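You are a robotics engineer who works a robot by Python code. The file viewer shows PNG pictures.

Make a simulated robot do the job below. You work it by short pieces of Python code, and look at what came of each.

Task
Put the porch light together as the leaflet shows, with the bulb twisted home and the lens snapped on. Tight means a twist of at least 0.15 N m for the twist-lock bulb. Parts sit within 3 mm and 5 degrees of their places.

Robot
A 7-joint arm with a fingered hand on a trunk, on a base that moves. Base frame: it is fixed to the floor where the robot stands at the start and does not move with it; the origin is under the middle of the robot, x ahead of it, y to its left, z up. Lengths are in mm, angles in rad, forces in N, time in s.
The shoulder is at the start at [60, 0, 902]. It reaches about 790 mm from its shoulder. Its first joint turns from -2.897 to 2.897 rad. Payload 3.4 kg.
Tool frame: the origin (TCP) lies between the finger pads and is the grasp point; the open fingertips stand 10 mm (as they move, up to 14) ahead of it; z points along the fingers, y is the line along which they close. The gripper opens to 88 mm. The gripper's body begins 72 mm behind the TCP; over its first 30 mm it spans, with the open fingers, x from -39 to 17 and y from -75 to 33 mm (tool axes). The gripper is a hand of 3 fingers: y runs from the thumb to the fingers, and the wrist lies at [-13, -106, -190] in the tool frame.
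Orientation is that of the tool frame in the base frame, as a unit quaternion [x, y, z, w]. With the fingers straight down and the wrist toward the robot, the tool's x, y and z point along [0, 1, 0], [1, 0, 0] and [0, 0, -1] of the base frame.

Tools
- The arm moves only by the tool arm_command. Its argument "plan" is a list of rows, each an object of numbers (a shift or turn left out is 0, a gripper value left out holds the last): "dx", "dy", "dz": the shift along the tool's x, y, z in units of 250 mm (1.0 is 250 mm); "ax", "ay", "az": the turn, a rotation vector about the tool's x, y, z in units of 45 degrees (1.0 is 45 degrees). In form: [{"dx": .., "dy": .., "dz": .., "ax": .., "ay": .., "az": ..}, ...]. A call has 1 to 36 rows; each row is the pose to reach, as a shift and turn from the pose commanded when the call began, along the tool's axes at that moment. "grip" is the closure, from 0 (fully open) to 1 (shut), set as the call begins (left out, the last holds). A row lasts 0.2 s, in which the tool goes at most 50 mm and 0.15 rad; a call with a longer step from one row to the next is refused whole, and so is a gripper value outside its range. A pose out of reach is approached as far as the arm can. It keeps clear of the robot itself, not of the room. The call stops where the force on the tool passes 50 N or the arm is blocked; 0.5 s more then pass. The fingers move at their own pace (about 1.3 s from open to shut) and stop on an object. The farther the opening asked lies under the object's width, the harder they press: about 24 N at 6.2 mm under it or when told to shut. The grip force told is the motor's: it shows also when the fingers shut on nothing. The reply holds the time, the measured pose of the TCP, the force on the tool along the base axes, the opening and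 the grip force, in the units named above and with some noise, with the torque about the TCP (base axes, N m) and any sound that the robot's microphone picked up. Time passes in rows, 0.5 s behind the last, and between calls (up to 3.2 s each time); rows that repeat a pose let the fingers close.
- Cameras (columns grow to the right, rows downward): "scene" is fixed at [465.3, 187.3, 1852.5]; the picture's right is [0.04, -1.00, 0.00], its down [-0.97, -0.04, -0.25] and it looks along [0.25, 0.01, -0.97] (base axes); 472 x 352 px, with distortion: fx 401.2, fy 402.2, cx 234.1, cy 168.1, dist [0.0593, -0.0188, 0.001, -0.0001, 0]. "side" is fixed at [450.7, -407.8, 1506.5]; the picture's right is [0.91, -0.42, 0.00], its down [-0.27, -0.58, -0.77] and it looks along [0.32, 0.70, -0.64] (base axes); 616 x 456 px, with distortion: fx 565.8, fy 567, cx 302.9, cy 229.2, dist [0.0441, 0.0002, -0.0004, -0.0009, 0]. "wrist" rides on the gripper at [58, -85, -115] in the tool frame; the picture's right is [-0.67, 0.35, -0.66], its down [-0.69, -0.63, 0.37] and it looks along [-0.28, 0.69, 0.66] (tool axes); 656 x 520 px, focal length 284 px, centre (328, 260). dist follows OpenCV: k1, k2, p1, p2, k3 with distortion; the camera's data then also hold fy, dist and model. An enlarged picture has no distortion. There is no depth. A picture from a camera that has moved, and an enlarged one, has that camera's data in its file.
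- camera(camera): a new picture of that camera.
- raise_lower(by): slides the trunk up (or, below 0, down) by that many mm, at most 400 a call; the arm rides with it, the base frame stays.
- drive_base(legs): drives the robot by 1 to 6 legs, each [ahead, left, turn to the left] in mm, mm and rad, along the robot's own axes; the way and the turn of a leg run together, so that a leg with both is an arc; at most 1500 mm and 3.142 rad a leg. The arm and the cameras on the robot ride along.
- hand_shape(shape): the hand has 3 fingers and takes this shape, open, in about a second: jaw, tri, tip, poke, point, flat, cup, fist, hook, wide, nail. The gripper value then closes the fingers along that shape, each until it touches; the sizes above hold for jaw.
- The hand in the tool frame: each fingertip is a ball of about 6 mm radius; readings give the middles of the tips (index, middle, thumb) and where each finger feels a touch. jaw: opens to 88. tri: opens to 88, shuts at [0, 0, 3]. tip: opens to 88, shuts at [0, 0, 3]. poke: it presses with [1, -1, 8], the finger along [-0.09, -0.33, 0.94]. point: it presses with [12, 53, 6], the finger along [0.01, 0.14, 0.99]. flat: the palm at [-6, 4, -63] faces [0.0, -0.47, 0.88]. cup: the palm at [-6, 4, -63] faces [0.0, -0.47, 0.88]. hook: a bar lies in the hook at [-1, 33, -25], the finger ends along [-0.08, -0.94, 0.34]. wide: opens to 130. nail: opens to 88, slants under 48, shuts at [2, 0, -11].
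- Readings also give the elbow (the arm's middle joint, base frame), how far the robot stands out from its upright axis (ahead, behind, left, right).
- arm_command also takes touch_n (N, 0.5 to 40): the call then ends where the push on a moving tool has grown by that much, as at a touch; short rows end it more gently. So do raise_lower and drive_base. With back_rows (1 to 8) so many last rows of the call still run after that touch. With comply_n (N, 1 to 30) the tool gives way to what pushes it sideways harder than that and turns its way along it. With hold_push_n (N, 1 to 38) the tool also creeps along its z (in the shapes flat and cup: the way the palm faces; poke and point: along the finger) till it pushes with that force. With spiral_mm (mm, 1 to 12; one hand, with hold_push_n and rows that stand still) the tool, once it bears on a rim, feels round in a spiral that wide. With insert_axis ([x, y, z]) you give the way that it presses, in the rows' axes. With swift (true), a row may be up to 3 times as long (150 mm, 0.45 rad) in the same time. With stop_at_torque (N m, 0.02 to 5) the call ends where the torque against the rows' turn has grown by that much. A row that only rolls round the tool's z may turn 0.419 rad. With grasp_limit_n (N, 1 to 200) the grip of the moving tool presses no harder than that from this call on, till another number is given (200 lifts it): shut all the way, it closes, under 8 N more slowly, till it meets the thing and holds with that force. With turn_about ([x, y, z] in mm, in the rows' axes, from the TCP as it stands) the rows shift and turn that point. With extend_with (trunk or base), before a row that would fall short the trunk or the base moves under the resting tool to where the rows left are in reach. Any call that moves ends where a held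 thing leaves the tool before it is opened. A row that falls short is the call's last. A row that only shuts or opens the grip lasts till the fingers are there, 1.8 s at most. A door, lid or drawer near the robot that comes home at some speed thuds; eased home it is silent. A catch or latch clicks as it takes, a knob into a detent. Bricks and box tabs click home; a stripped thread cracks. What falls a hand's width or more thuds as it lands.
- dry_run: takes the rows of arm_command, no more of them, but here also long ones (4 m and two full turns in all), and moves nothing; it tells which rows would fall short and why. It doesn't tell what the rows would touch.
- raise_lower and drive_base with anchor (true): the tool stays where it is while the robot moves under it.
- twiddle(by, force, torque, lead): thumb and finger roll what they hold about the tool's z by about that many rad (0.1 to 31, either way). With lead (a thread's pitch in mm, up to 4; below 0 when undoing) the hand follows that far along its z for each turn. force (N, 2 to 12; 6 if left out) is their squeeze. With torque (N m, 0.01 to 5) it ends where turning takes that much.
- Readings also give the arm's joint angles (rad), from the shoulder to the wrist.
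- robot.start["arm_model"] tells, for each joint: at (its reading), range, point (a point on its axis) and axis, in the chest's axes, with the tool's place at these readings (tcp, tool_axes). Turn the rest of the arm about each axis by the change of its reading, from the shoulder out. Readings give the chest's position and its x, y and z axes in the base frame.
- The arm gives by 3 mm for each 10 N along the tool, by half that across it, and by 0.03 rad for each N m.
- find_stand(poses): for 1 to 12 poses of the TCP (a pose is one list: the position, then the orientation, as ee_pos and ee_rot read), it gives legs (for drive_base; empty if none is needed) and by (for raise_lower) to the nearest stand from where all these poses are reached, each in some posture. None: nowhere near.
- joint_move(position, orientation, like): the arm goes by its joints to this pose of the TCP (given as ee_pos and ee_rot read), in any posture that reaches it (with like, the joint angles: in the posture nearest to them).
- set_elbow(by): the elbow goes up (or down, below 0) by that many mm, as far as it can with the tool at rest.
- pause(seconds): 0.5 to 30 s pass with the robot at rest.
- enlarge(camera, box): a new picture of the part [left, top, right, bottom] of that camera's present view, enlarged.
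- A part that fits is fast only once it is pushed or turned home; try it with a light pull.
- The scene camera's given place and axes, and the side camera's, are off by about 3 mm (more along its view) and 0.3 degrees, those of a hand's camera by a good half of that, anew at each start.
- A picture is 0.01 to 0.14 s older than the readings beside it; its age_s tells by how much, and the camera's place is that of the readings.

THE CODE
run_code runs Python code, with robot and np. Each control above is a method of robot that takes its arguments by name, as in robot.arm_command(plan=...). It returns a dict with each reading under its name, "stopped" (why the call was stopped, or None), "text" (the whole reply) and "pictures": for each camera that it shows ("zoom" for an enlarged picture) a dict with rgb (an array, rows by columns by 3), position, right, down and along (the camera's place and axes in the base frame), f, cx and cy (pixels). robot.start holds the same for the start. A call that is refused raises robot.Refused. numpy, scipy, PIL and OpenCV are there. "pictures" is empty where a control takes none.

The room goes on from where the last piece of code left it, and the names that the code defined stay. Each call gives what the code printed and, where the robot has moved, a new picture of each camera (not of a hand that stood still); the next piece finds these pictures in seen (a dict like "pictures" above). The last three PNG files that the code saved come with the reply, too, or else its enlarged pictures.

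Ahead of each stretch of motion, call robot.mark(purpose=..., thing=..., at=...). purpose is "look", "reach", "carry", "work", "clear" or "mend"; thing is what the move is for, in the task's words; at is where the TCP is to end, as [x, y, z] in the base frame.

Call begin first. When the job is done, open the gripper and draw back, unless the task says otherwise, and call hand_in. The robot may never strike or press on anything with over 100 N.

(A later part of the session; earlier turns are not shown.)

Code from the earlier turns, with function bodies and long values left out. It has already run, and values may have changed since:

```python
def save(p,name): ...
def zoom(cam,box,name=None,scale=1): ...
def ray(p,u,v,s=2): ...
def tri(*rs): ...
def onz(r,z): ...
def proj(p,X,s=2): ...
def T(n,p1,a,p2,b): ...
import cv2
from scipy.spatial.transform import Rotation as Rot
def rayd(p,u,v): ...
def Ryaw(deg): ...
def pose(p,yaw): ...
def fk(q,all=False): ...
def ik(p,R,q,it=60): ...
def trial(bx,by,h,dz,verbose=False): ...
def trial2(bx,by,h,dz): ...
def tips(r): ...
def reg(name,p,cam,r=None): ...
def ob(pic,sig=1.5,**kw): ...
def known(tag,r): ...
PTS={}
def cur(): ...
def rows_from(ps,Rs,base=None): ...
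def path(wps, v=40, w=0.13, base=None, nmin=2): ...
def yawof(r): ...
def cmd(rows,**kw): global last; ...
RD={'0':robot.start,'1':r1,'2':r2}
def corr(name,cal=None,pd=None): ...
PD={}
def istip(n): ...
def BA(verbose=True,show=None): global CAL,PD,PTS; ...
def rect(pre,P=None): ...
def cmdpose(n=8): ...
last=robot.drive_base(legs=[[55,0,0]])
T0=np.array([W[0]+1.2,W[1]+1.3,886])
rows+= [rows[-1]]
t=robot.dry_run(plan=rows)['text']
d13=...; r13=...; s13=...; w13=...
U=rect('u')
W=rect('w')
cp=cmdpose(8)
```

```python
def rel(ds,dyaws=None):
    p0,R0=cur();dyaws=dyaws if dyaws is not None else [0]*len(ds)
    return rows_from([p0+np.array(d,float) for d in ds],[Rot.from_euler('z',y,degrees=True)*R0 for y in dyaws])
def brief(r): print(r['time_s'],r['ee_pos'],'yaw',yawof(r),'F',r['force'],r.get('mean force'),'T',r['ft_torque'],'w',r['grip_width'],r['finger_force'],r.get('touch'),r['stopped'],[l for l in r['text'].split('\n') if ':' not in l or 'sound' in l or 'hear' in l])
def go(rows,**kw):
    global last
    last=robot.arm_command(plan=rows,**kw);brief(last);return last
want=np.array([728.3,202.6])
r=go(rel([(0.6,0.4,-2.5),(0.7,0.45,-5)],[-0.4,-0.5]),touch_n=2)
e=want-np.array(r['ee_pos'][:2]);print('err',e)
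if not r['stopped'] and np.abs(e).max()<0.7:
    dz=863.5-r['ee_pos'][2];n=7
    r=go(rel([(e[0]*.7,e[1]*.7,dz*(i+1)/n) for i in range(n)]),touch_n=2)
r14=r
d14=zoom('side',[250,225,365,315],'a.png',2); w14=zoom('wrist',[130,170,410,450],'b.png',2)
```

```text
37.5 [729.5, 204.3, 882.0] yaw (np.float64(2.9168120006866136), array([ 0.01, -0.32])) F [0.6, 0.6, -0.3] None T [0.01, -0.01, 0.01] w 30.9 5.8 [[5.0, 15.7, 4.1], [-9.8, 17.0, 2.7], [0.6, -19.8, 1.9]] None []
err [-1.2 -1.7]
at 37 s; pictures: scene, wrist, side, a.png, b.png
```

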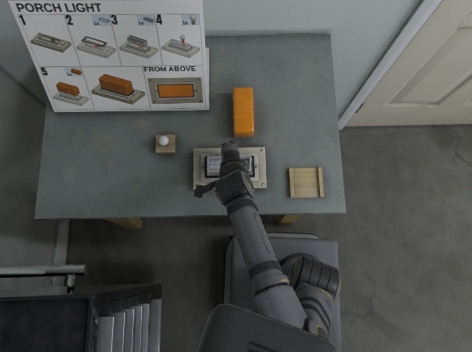

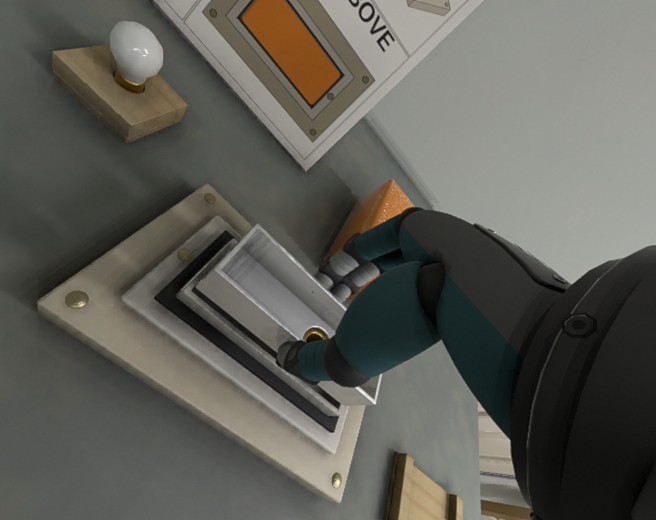

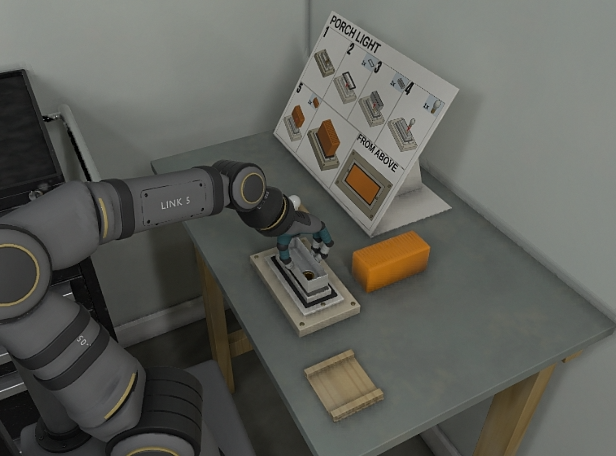

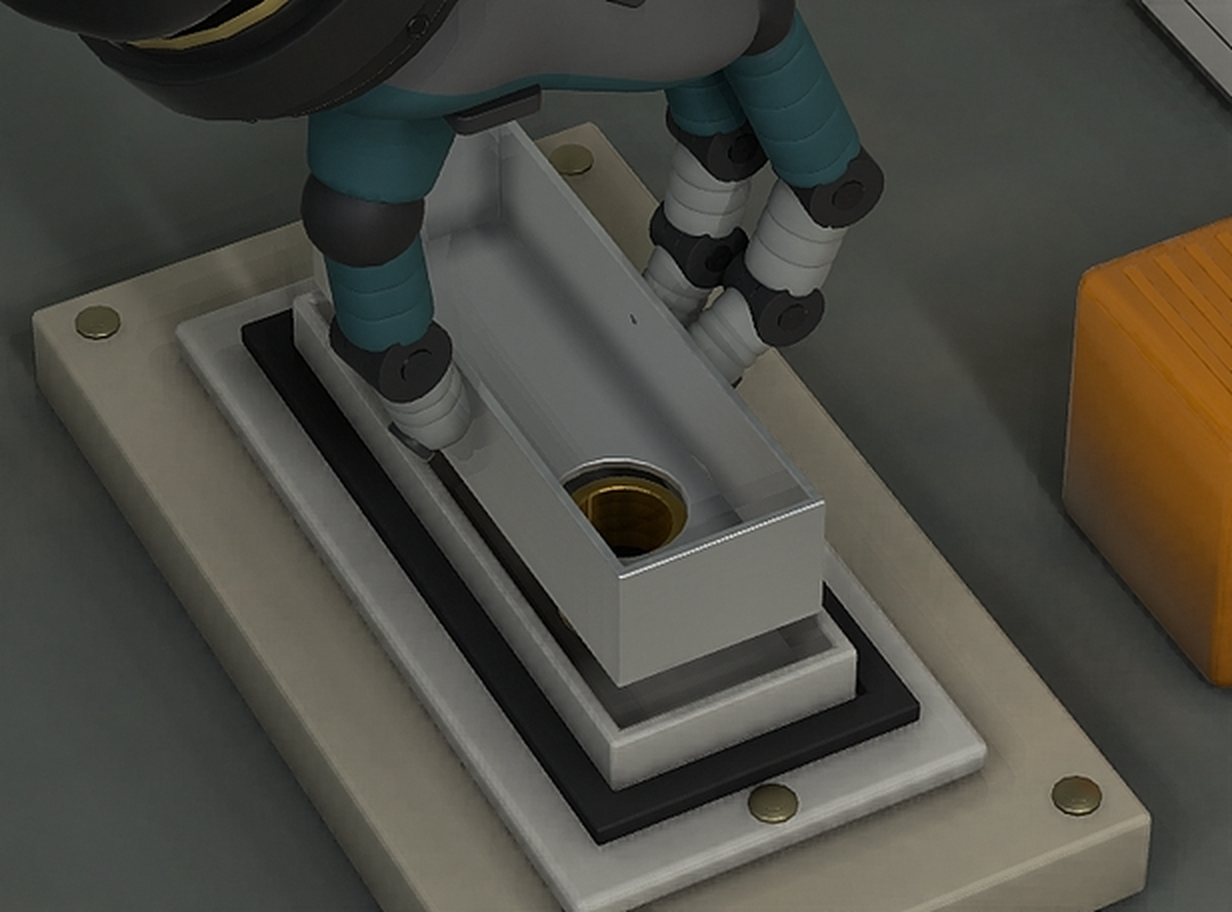

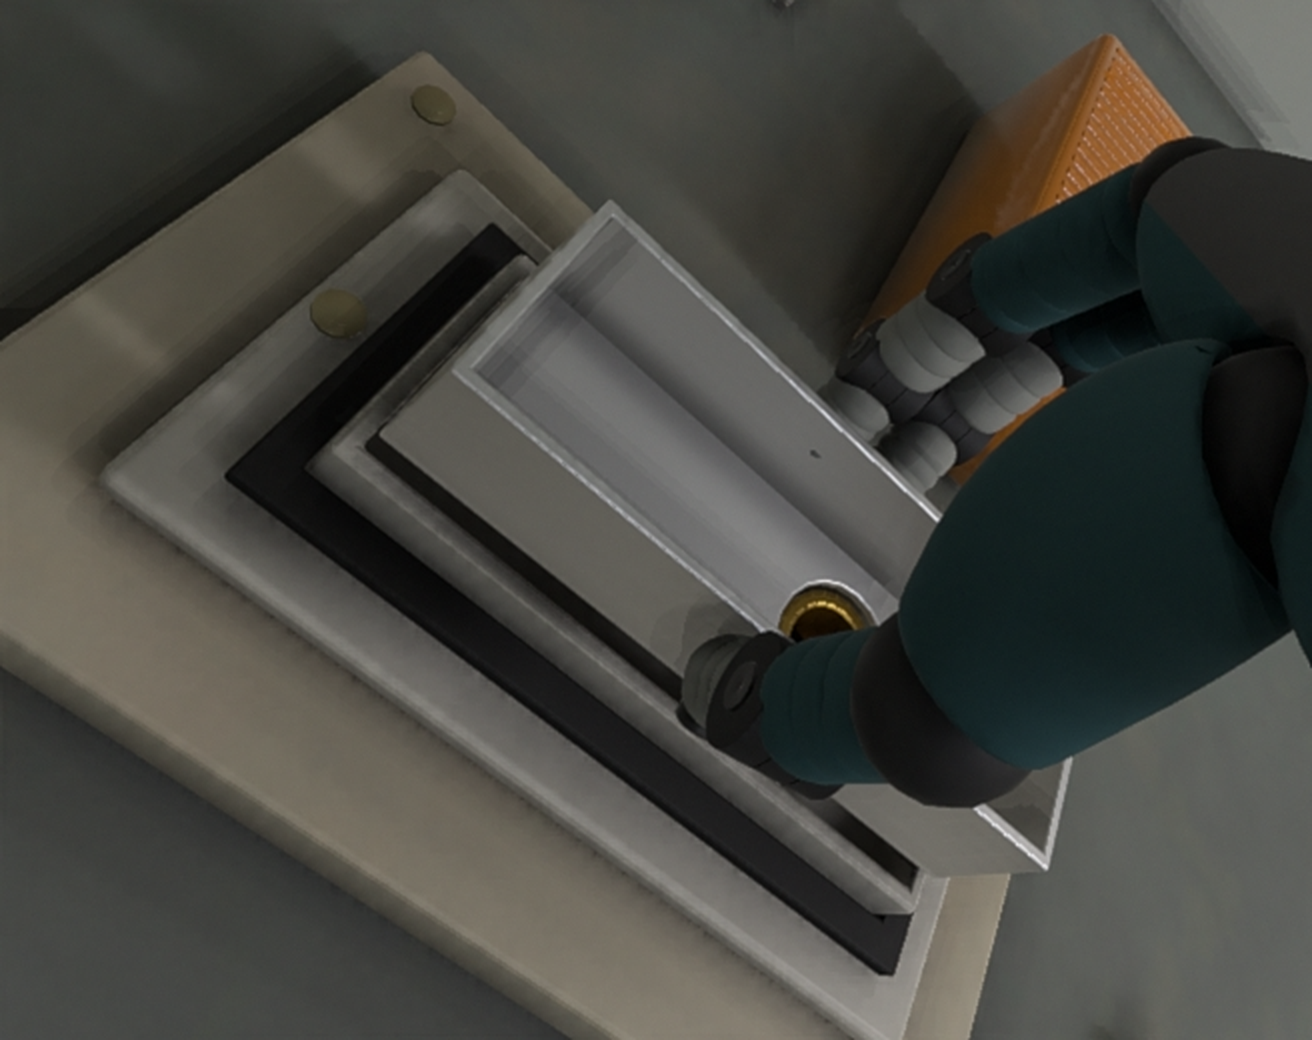

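```python
s14=zoom('scene',[188,135,272,198],'c.png',2)
RD['14']=r14;reg('d14',d14,'side');reg('s14',s14,'scene');reg('w14',w14,'wrist','14')
def track(pa,pb,uv,h=22,s=40):
    A=cv2.resize(cv2.cvtColor(np.asarray(pa['rgb']).astype('uint8'),cv2.COLOR_RGB2GRAY),None,fx=2,fy=2,interpolation=cv2.INTER_CUBIC)
    B=cv2.resize(cv2.cvtColor(np.asarray(pb['rgb']).astype('uint8'),cv2.COLOR_RGB2GRAY),None,fx=2,fy=2,interpolation=cv2.INTER_CUBIC)
    u,v=map(int,uv);t=A[v-h:v+h+1,u-h:u+h+1];w=B[max(0,v-h-s):v+h+s+1,max(0,u-h-s):u+h+s+1]
    m=cv2.matchTemplate(w,t,cv2.TM_CCOEFF_NORMED);_,mx,_,l=cv2.minMaxLoc(m)
    return (max(0,u-h-s)+l[0]+h,max(0,v-h-s)+l[1]+h),round(mx,2)
for uv in [(222,238),(224,392),(705,223),(711,376),(434,181),(558,181)]:print(uv,track(s13,s14,uv,10,20))
for uv in [(831,481),(626,559),(625,668),(416,350),(851,174)]:print(uv,track(d13,d14,uv,16))
```

```text
(222, 238) ((217, 242), 0.92)
(224, 392) ((218, 395), 0.92)
(705, 223) ((697, 223), 0.82)
(711, 376) ((697, 384), 0.88)
(434, 181) ((427, 187), 0.94)
(558, 181) ((550, 189), 0.94)
(831, 481) ((825, 501), 0.93)
(626, 559) ((620, 578), 0.95)
(625, 668) ((619, 686), 0.97)
(416, 350) ((413, 369), 0.84)
(851, 174) ((847, 195), 0.87)
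at 37 s; pictures: c.png
```

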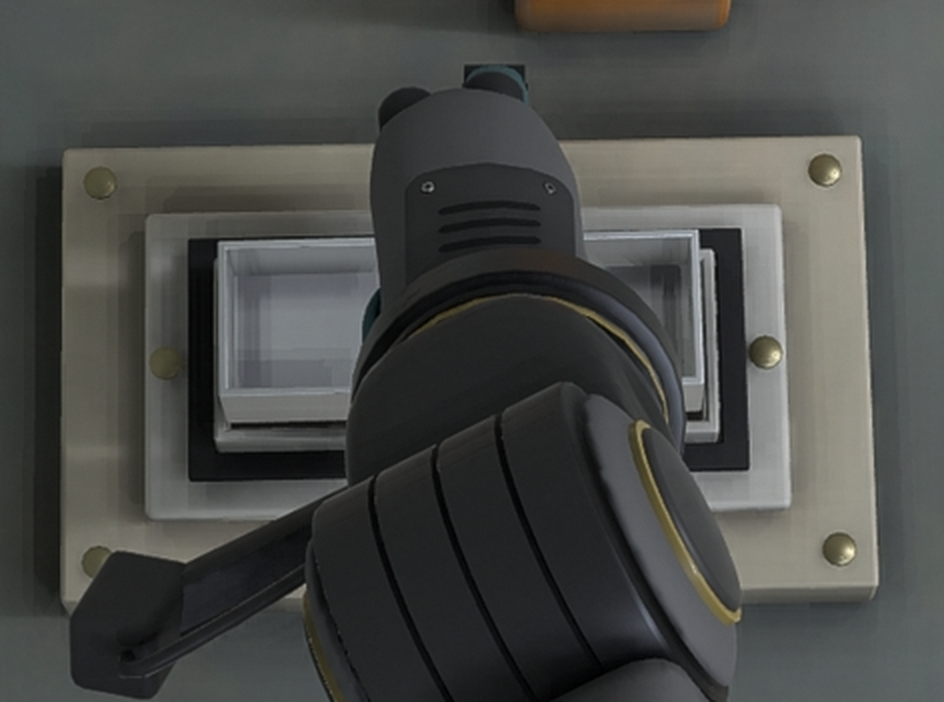

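```python
ob('s14',vFL=(217,241),vNL=(218,395),vFR=(698,229),vNR=(704,383))
ob('d14',vFR=(825,501),vNR=(620,578),vNRb=(619,686))
ob('w14',2.5,vFL=(611,201),vNL=(452,371),vNR=(1048,870),vNRb=(931,876),sFL=(434,105),sL=(339,313),wNR=(914,911))
BA(show='v');V=rect('v');W=rect('w');print(V-U)
```

```text
{'scene': array([-0.14,  0.54, -4.4 ,  1.28,  6.44,  2.57]), 'side': array([ 0.45, -0.83, -4.9 ,  0.88, -1.59, -0.52]), 'wrist': array([-0.14, -0.88, -1.01,  0.34,  2.01,  2.81])}
{'0': array([-0.05, -0.4 , -0.09,  1.88, -2.07,  1.11]), '1': array([ 0.87, -0.64,  0.37, -1.01,  2.24,  0.07]), '2': array([-0.65, -0.38, -0.26, -0.41, -0.56, -1.77]), '4': array([ 0.89,  0.38, -0.39,  0.42, -0.38, -1.06]), '5': array([-0.95, -0.52, -0.49, -0.04,  0.17, -0.4 ]), '3': array([ 0.04,  0.85,  0.16, -0.16, -0.31,  0.23]), '8': array([-0.05,  0.16, -0.12,  0.77,  0.68, -0.05]), '9': array([ 0.53,  0.5 , -0.28, -0.16,  0.19,  1.1 ]), '10': array([ 0.49,  0.34,  0.55,  0.04, -0.01,  0.33]), '13': array([ 0.21, -0.53,  0.49, -0.68,  0.  , -0.62]), '14': array([-1.5 ,  0.32, -0.28, -0.41,  0.11, -0.53])}
vFL [742.59 258.91 884.92] [0.73 0.51 1.21]
vFR [748.57 150.77 886.91] [0.49 0.51 0.71]
vNL [706.7  256.84 885.22] [0.81 0.51 1.67]
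vNR [712.8  148.72 886.96] [0.46 0.48 0.61]
vNRb [712.73 148.91 863.11] [0.48 0.54 0.66]
res s_base wNL [-0.37  2.83]
res w_base1 sR [ 0.06 -3.64]
res d_hand2 i2 [ 7.76 -1.99]
res w2a i2 [14.49  1.28]
res w4 sR [-0.69 -4.96]
res w8 m8 [-12.5   -0.86]
res s10 t10 [-3.76  7.05]
v c [727.66 203.81 886.  ] L [ -6.04 108.13  -1.86] 108.32 W [35.83  2.06 -0.18] 35.89 yaw 3.2 3.29
w c [728.   202.56 856.22] L [ -6.24 114.81  -0.42] 114.98 W [42.73  1.91  0.58] 42.77 yaw 3.11 2.56
[ 0.41  1.44 -5.33]
at 37 s; pictures: none, as the robot has not moved
```

```python
r15=go(rel([(0.4,-0.8,-0.3),(0.4,-0.8,-1.8),(0.4,-0.8,-4),(0.4,-0.8,-6.5),(0.4,-0.8,-9),(0.4,-0.8,-12),(0.4,-0.8,-15),(0.4,-0.8,-17)]),touch_n=2)
d15=zoom('side',[250,225,365,315],'a.png',2); w15=zoom('wrist',[130,170,410,450],'b.png',2)
```

```text
39.9 [729.7, 202.6, 865.8] yaw (np.float64(2.9168120006866136), array([ 0.01, -0.32])) F [-0.3, 0.2, 0.4] None T [0.01, 0.01, -0.07] w 30.5 6.0 [[6.6, 15.9, 4.0], [-9.9, 15.9, 2.8], [-0.4, -20.0, 3.1]] stopped in row 8: the force on the tool changed by as much as was asked; the commanded pose now lies on the row's line, as far along as the tool got []
at 40 s; pictures: scene, wrist, side, a.png, b.png
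```

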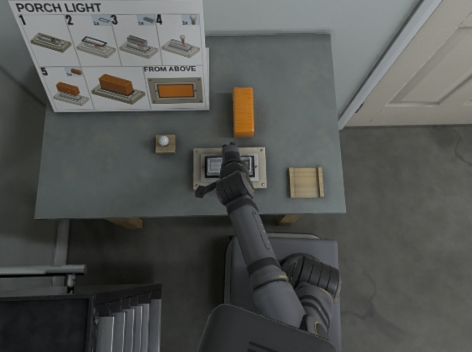

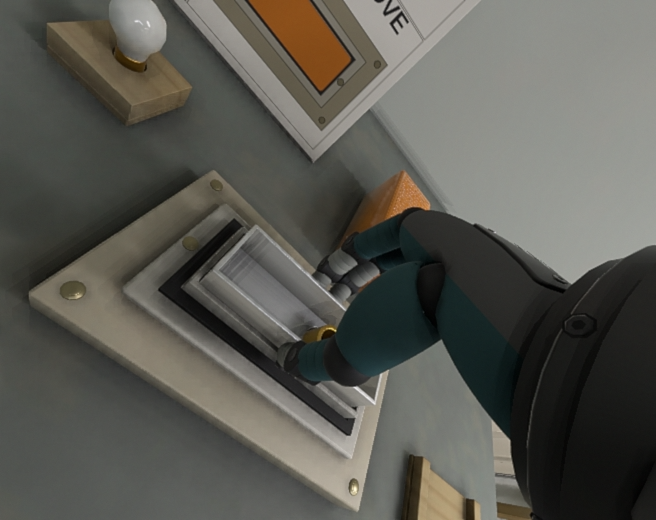

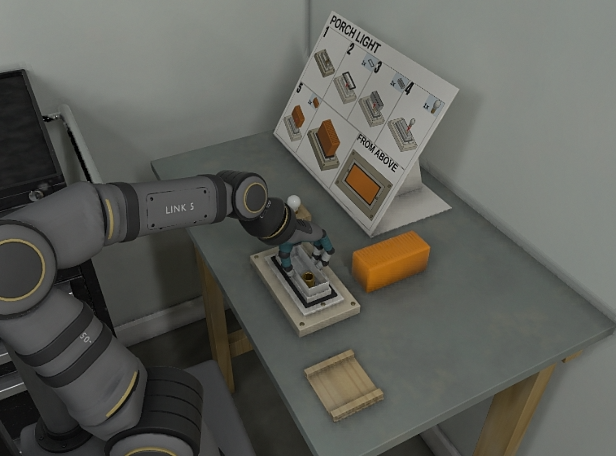

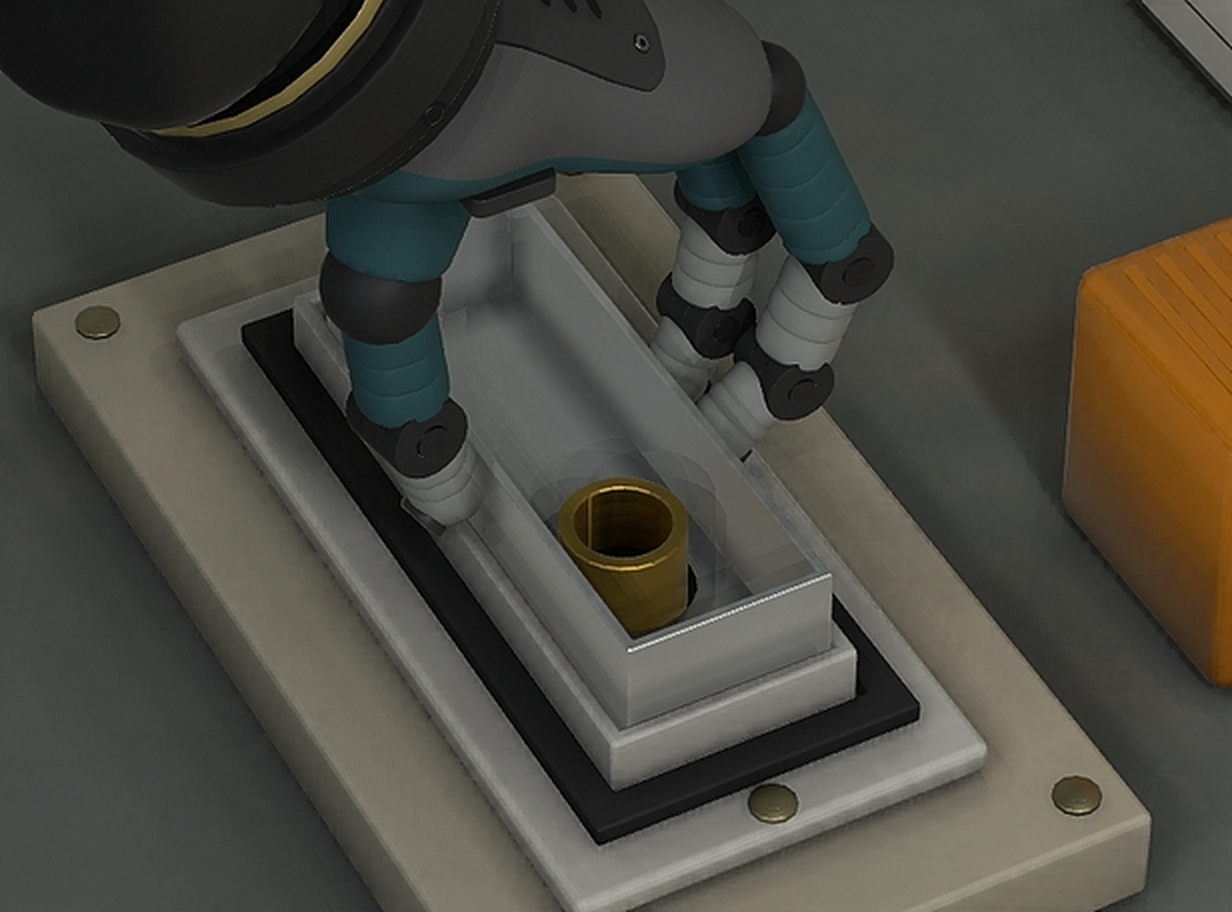

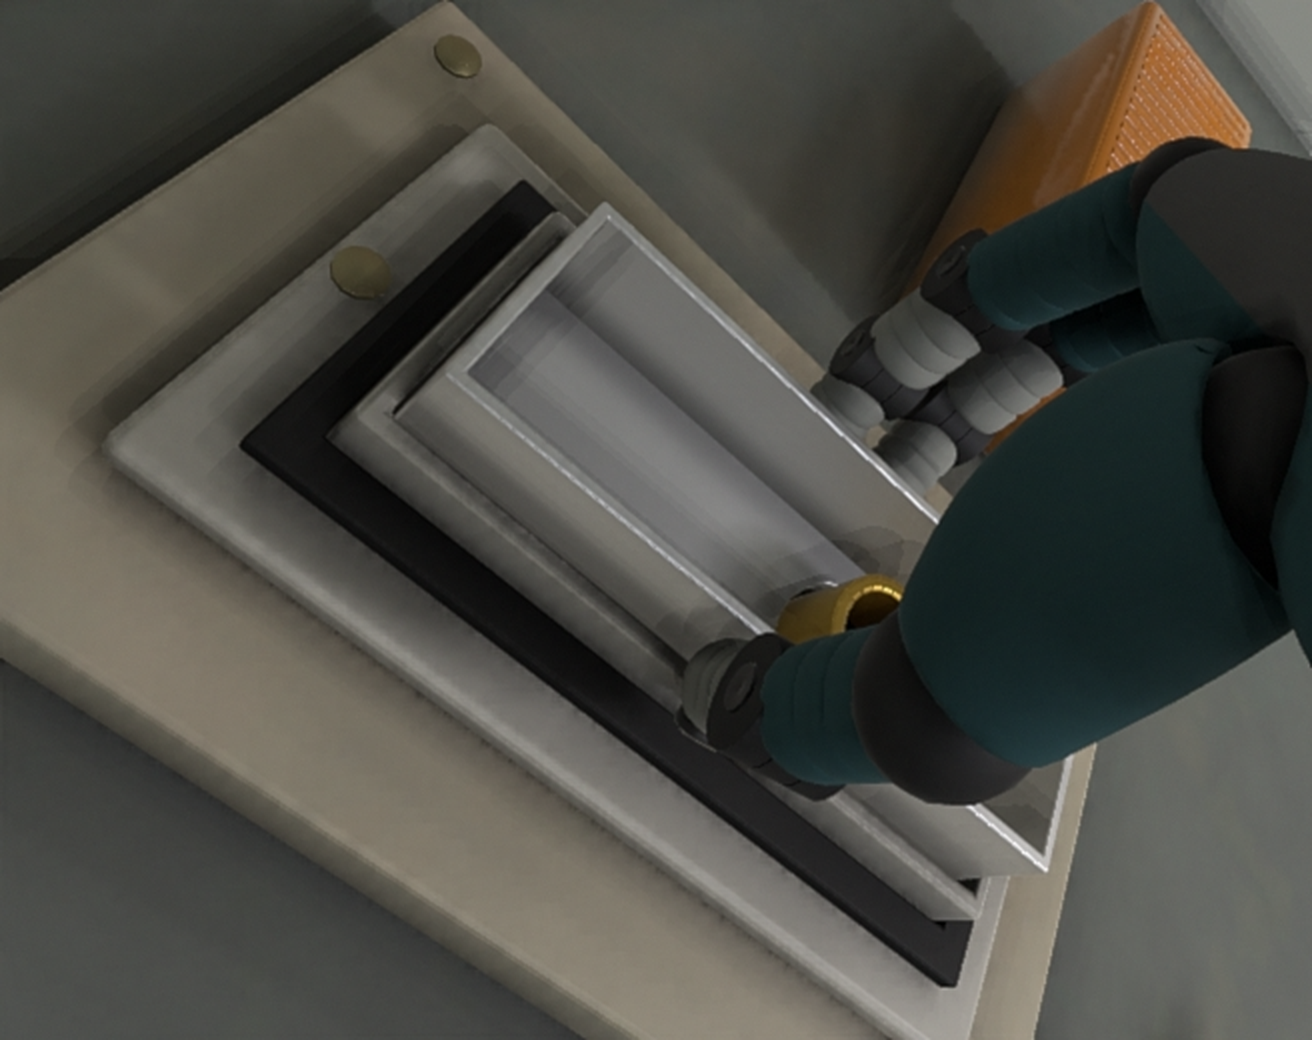

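```python
robot.mark(purpose='clear',thing='reflector',at=[729,203,866])
r16=go([{}],grip=0.45)
d16=zoom('side',[250,225,365,315],'a.png',2); reg('d16',d16,'side')
cp=cmdpose(5)
B=PTS['bulb'];K=PTS['sock'];print(B,K)
for y0,y1 in [(50,-50),(70,-50),(80,-20)]:
    ps=[(729,203,905),(B[0],B[1],905),(B[0],B[1],865),(B[0],B[1],920),(K[0],K[1],920),(K[0],K[1],883)]+[(K[0],K[1],883)]*6
    ys=[3,45,45,45,y0,y0]+list(np.linspace(y0,y1,7)[1:])
    print(y0,y1,robot.dry_run(plan=rows_from(ps,[Ryaw(y) for y in ys],cp))['text'])
```

```text
41.2 [729.3, 202.3, 865.7] yaw (np.float64(2.9169952633799454), array([ 0.09, -0.24])) F [0.5, -0.1, -0.3] [-0.22, 0.25, 0.03] T [-0.02, -0.01, 0.01] w 49.2 0.1 None None []
commanded [729.95 202.2  866.  ] measured [729.3, 202.3, 865.7] rot diff deg [-0.36 -0.14  0.34]
[788.71 375.95 861.72] [728.82 182.45 862.07]
50 -50 every row is in reach
fingertips at the last pose, as now bent (base frame): [[752.0, 163.0, 878.0], [741.0, 154.0, 879.0], [709.0, 207.0, 880.0]]
70 -50 every row is in reach
fingertips at the last pose, as now bent (base frame): [[752.0, 163.0, 878.0], [741.0, 154.0, 879.0], [709.0, 207.0, 880.0]]
80 -20 every row is in reach
fingertips at the last pose, as now bent (base frame): [[759.0, 177.0, 878.0], [754.0, 164.0, 879.0], [700.0, 194.0, 880.0]]
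at 41 s; pictures: scene, wrist, side, a.png
```

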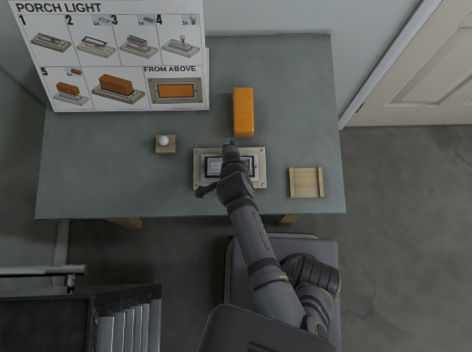

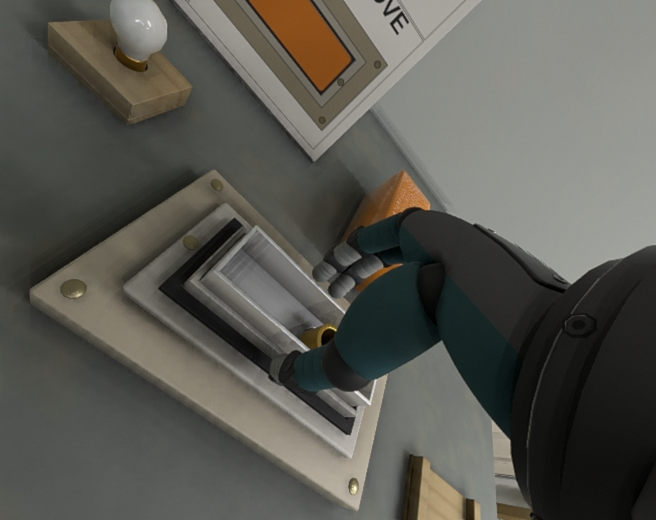

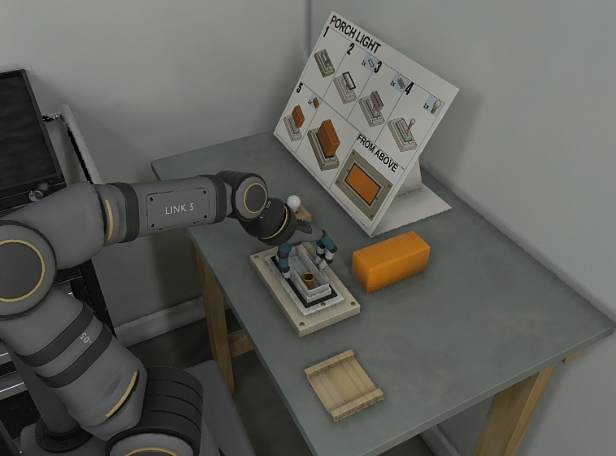

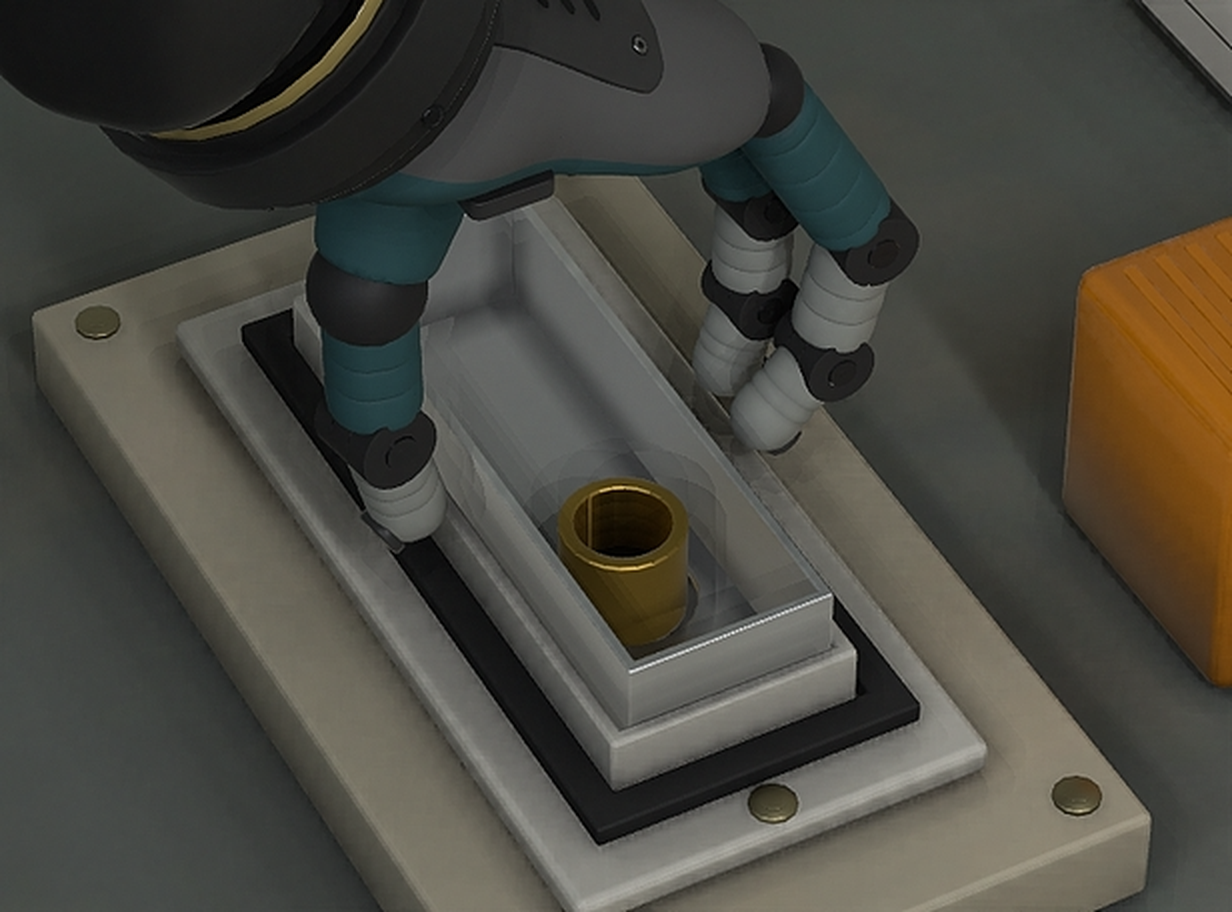

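```python
robot.mark(purpose='reach',thing='bulb',at=[789,376,865])
rows=path([((731,205,890),Ryaw(4)),((765,310,912),Ryaw(32)),((B[0],B[1],900),Ryaw(45)),((B[0],B[1],888),Ryaw(45))],v=35,base=cp)
r17=go(rows)
d17=zoom('side',[250,160,350,235],'a.png',2); w17=zoom('wrist',[210,220,400,410],'b.png',2); s17=zoom('scene',[188,135,272,198],'c.png',2)
```

```text
43.6 [789.7, 375.4, 885.8] yaw (np.float64(44.82227588359388), array([0.26, 0.02])) F [0.6, 0.6, 0.6] None T [0.0, -0.04, 0.01] w 49.1 0.1 None None []
at 44 s; pictures: scene, wrist, side, a.png, b.png, c.png
```

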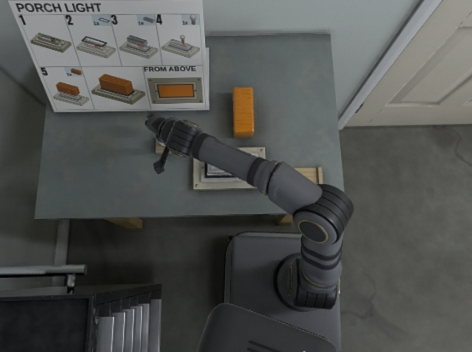

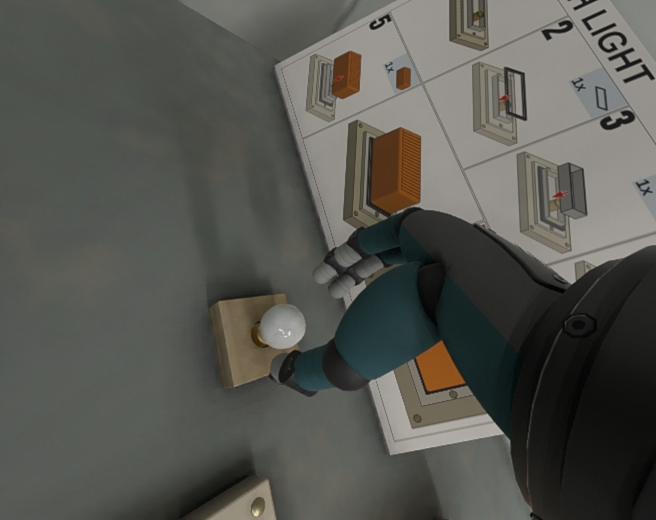

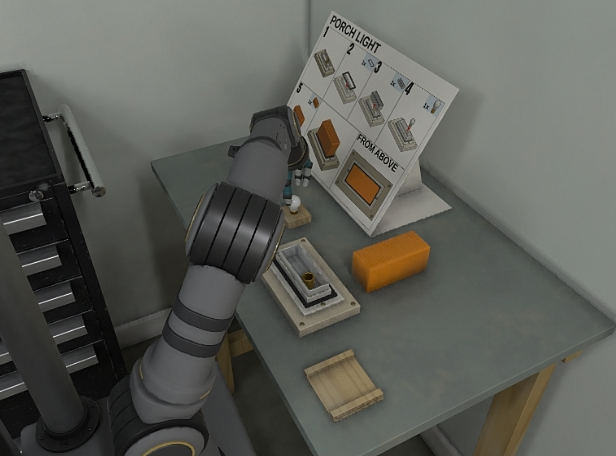

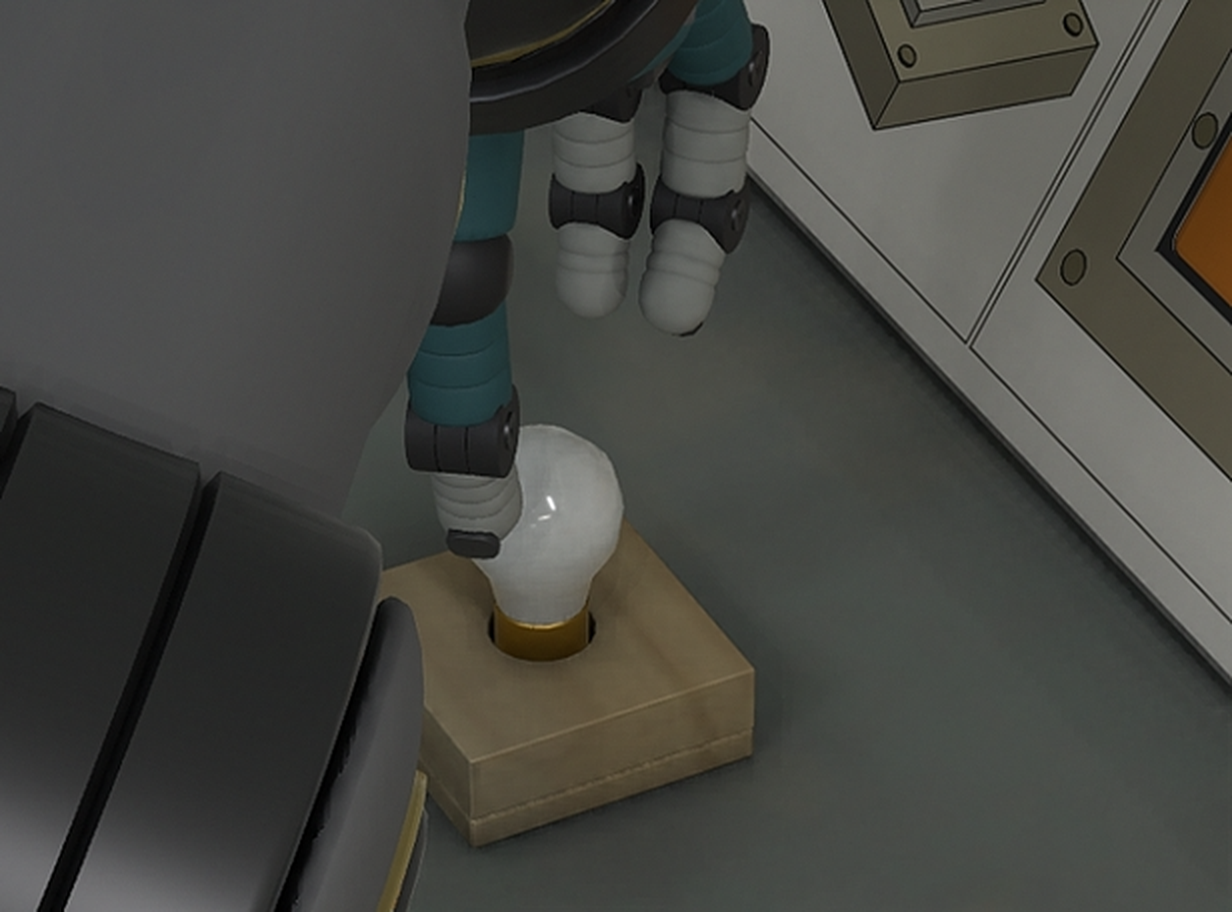

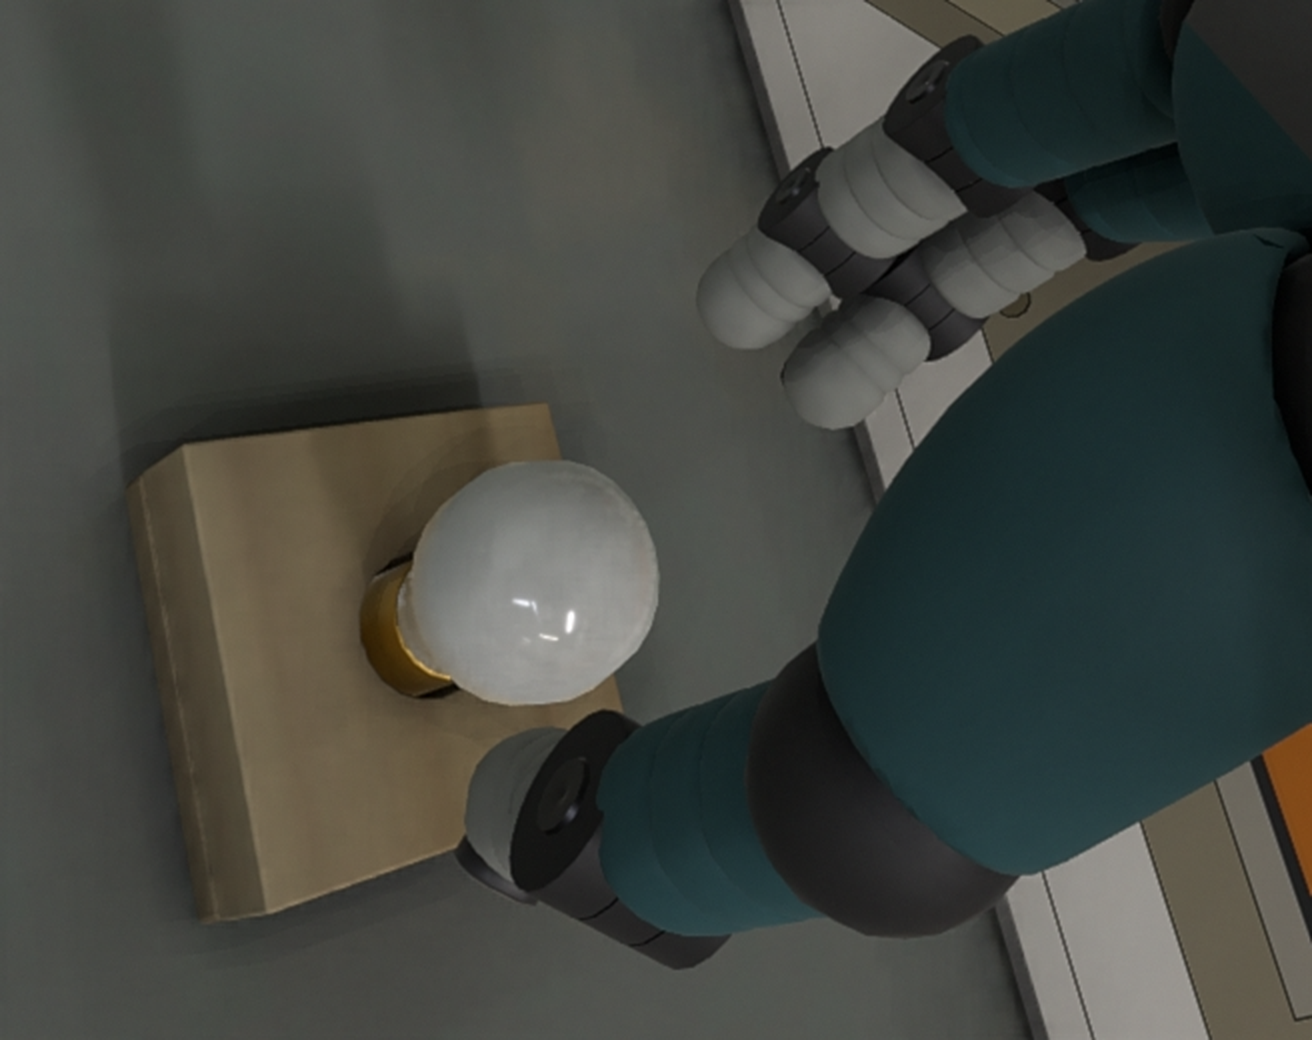

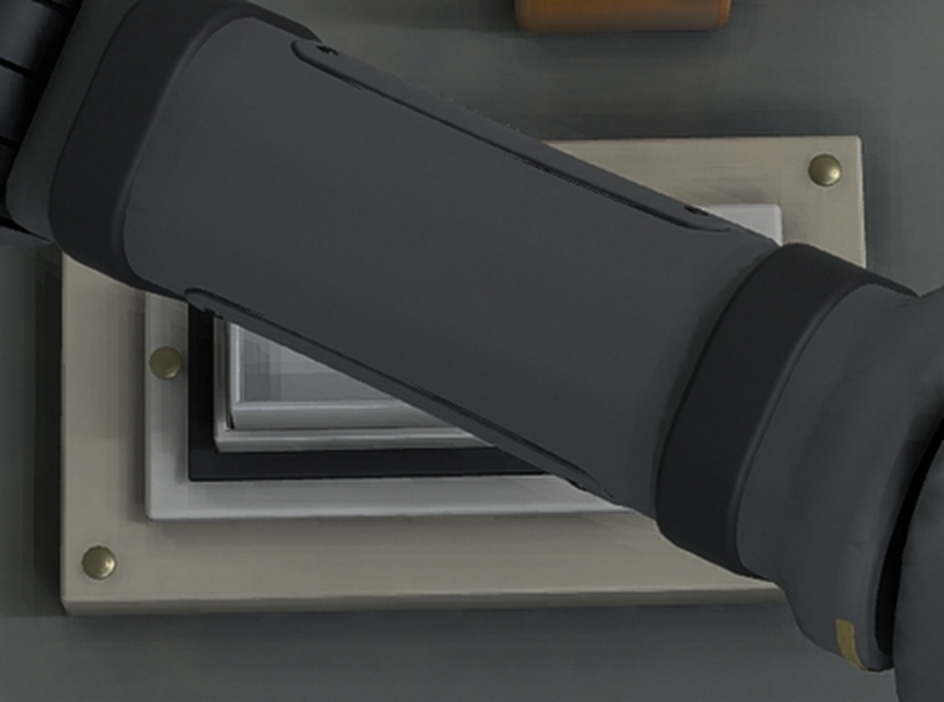

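```python
RD['17']=r17;reg('d17',d17,'side');reg('w17',w17,'wrist','17')
ob('w17',3,bulb=(536,582),kNL=(184,446),kFL=(548,404),kNR=(268,912));ob('w17',8,m17=(834,378),i17=(745,299))
ob('d17',4,i17=(590,282),m17=(677,297),t17=(479,500));ob('d17',kNR=(473,761),kFR=(755,669))
BA(show='bk');print(PTS['bulb']-PD['17'][:3])
d17b=zoom('side',[250,225,365,315],'a.png',2); reg('d17b',d17b,'side')
```

```text
{'scene': array([ 0.14,  0.52, -5.23,  0.76,  5.88,  3.27]), 'side': array([ 0.1 , -0.8 , -5.46,  0.49, -1.61,  0.28]), 'wrist': array([-0.95, -0.65, -1.22,  0.14,  2.23,  3.34])}
{'0': array([-0.41, -0.18, -0.08,  1.75, -2.66,  1.13]), '1': array([ 0.73, -0.53,  0.33, -1.35,  1.2 ,  0.06]), '2': array([-0.76, -0.65, -0.38, -0.37, -0.93, -2.26]), '4': array([ 1.04,  0.36, -0.47,  0.27, -0.27, -1.05]), '5': array([-0.82, -0.54, -0.55, -0.07,  0.2 , -0.37]), '3': array([-0.04,  0.63,  0.02, -0.15, -0.19,  0.12]), '8': array([ 0.08,  0.5 , -0.26,  0.89,  0.63, -0.3 ]), '9': array([ 0.53,  0.8 , -0.38, -0.15,  0.29,  1.25]), '10': array([0.61, 0.57, 0.54, 0.08, 0.01, 0.29]), '13': array([ 0.34, -0.55,  0.47, -0.72,  0.03, -0.54]), '14': array([-1.36,  0.3 , -0.32, -0.44,  0.15, -0.46]), '17': array([ 0.05, -0.6 ,  0.72, -0.53,  1.15,  0.17])}
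bulb [788.57 376.45 860.93] [0.52 0.54 0.64]
kFL [811.77 402.13 837.69] [0.63 0.6  0.91]
kFR [814.6  352.8  837.07] [0.52 0.54 0.67]
kNL [762.67 400.09 836.49] [0.55 0.59 0.7 ]
kNR [765.25 350.34 836.98] [0.5  0.52 0.65]
res s_base wNL [-0.41  2.95]
res w_base1 sR [ 0.21 -3.62]
res d_hand2 i2 [10.52 -3.4 ]
res w2a m2 [11.33  0.01]
res w2a i2 [19.72 -0.65]
res w4 sR [-0.72 -4.98]
res w17 m17 [-0.25 20.37]
res d17 i17 [-6.42  2.15]
res d17 t17 [-7.96  6.27]
[788.52 377.05 860.21]
at 44 s; pictures: a.png
```

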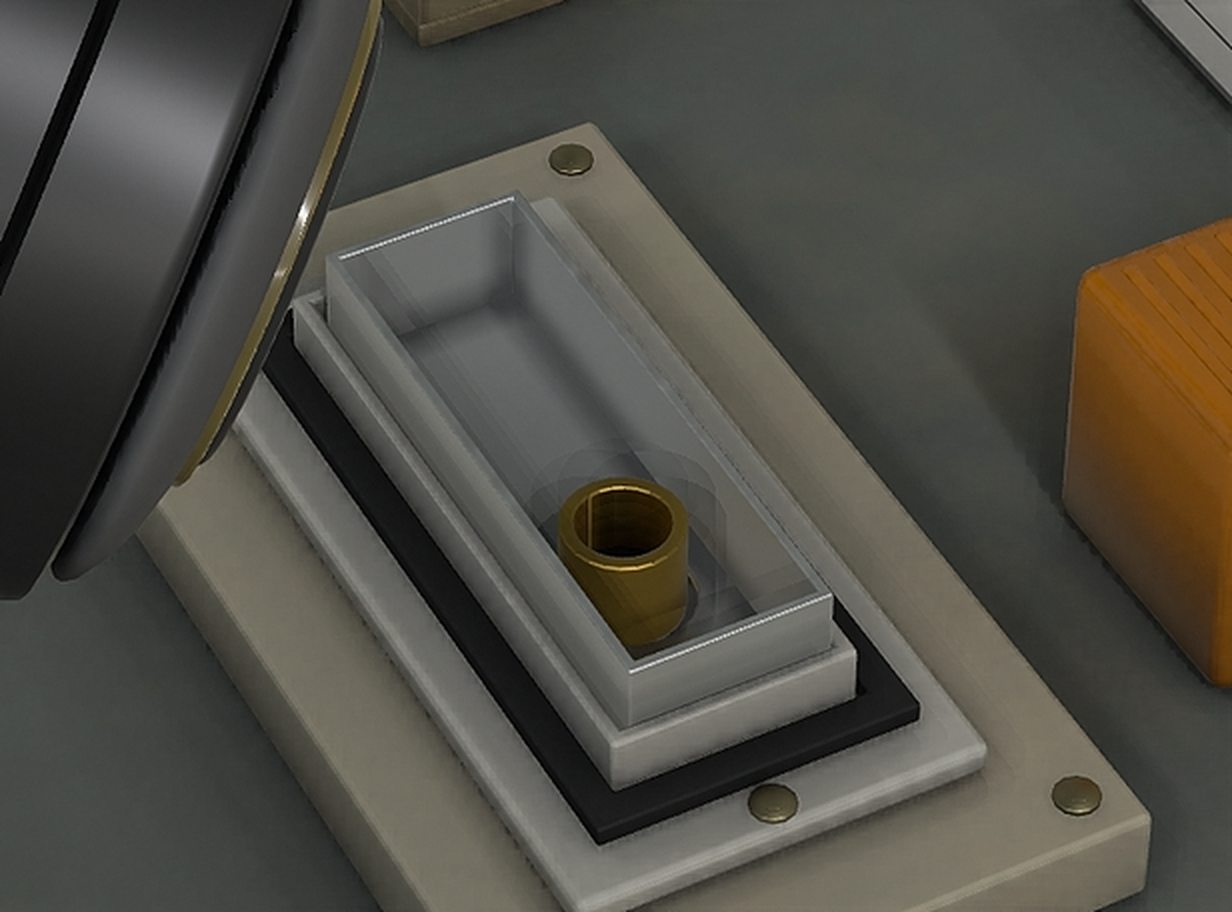

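```python
W=rect('w');a=np.radians(3.12);ex=np.array([np.cos(a),np.sin(a),0]);ey=np.array([-np.sin(a),np.cos(a),0]);ez=np.array([0,0,1.])
for n,uv,sx,sy in [('FL',(516,190),1,1),('NL',(326,256),-1,1),('NR',(631,671),-1,-1),('FR',(833,593),1,-1)]:
    print(n,tri(ray(corr('d17b'),*uv),(W+18*sx*ex+54*sy*ey,ez)))
reg('s17',s17,'scene');print(tri(ray(corr('d17b'),326,256),ray(corr('s17'),231,403)))
print('plate',tri(ray(corr('s_base'),791,505),ray(corr('d_base'),586,705))[0],'refl height',PTS['vNR']-PTS['vNRb'],PTS['qNR']-PTS['qNRb'],PTS['qFR']-PTS['qFRb'])
cp=cmdpose(6)
```

```text
w c [727.66 202.86 855.48] L [ -6.18 114.97  -0.44] 115.14 W [42.79  1.88  0.58] 42.83 yaw 3.08 2.52
FL (array([743.03, 257.61, 866.69]), [np.float64(0.3739489808676948), np.float64(0.37394898086757705)])
NL (array([707.2 , 255.63, 866.71]), [np.float64(0.49455798576155163), np.float64(0.4945579857616225)])
NR (array([713.12, 147.73, 866.78]), [np.float64(0.550358223653137), np.float64(0.5503582236530129)])
FR (array([749.  , 149.69, 866.92]), [np.float64(0.49219092414445265), np.float64(0.492190924144528)])
(array([708.49, 255.76, 866.46]), [np.float64(0.6884042361964352), np.float64(0.6884042361965712)])
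plate [695.2  126.19 841.8 ] refl height [ 0.08 -0.21 23.89] [-0.11 -0.21 23.82] [ 1.53  0.36 22.31]
commanded [789.62 375.72 888.11] measured [789.7, 375.4, 885.8] rot diff deg [-0.02 -0.02  0.29]
at 44 s; pictures: scene, wrist, side
```

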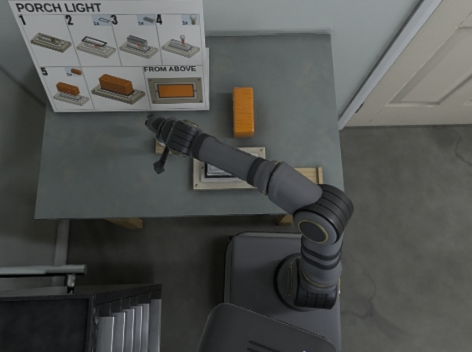

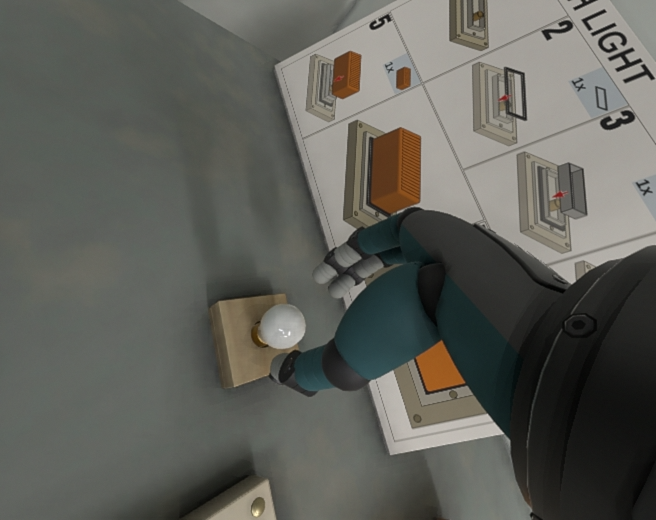

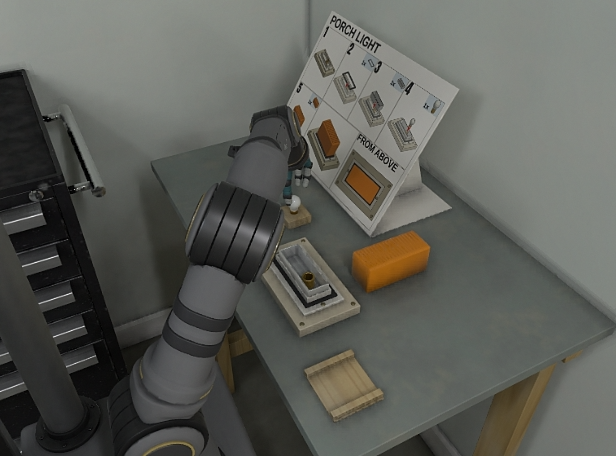

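```python
B=PTS['bulb'];tg=B-Ryaw(45).apply([-1.5,-0.3,3.0])
print(tg)
r=go(path([(tg,Ryaw(45))],v=7,base=cp),grip=0.55,touch_n=3)
w18=zoom('wrist',[210,220,400,410],'b.png',2)
if not r['stopped'] and np.linalg.norm(np.array(r['ee_pos'])-tg)<2.2:
    r19=go([{}],grip=0.85,grasp_limit_n=7.5);print(r19['fingertips'])
    w19=zoom('wrist',[210,220,400,410],'c.png',2); d19=zoom('side',[250,160,350,235],'a.png',2)
```

```text
[787.72 377.72 863.93]
45.8 [787.7, 378.7, 862.8] yaw (np.float64(44.82256003323721), array([-0.36,  0.03])) F [0.3, -0.7, 0.6] None T [-0.02, -0.01, 0.03] w 39.9 0.1 None None []
46.9 [787.4, 378.5, 863.3] yaw (np.float64(44.82227588359388), array([-0.26, -0.02])) F [0.6, 0.1, 0.1] [0.01, 0.21, -0.09] T [0.03, 0.01, -0.02] w 22.4 4.9 [[3.3, 12.7, 2.2], [-7.3, 12.2, 1.3], [0.1, -11.5, 1.8]] None []
[[4.5, 14.9, 3.2], [-9.4, 15.5, 3.0], [-0.1, -17.0, 2.3]]
at 47 s; pictures: scene, wrist, side, b.png, c.png, a.png
```

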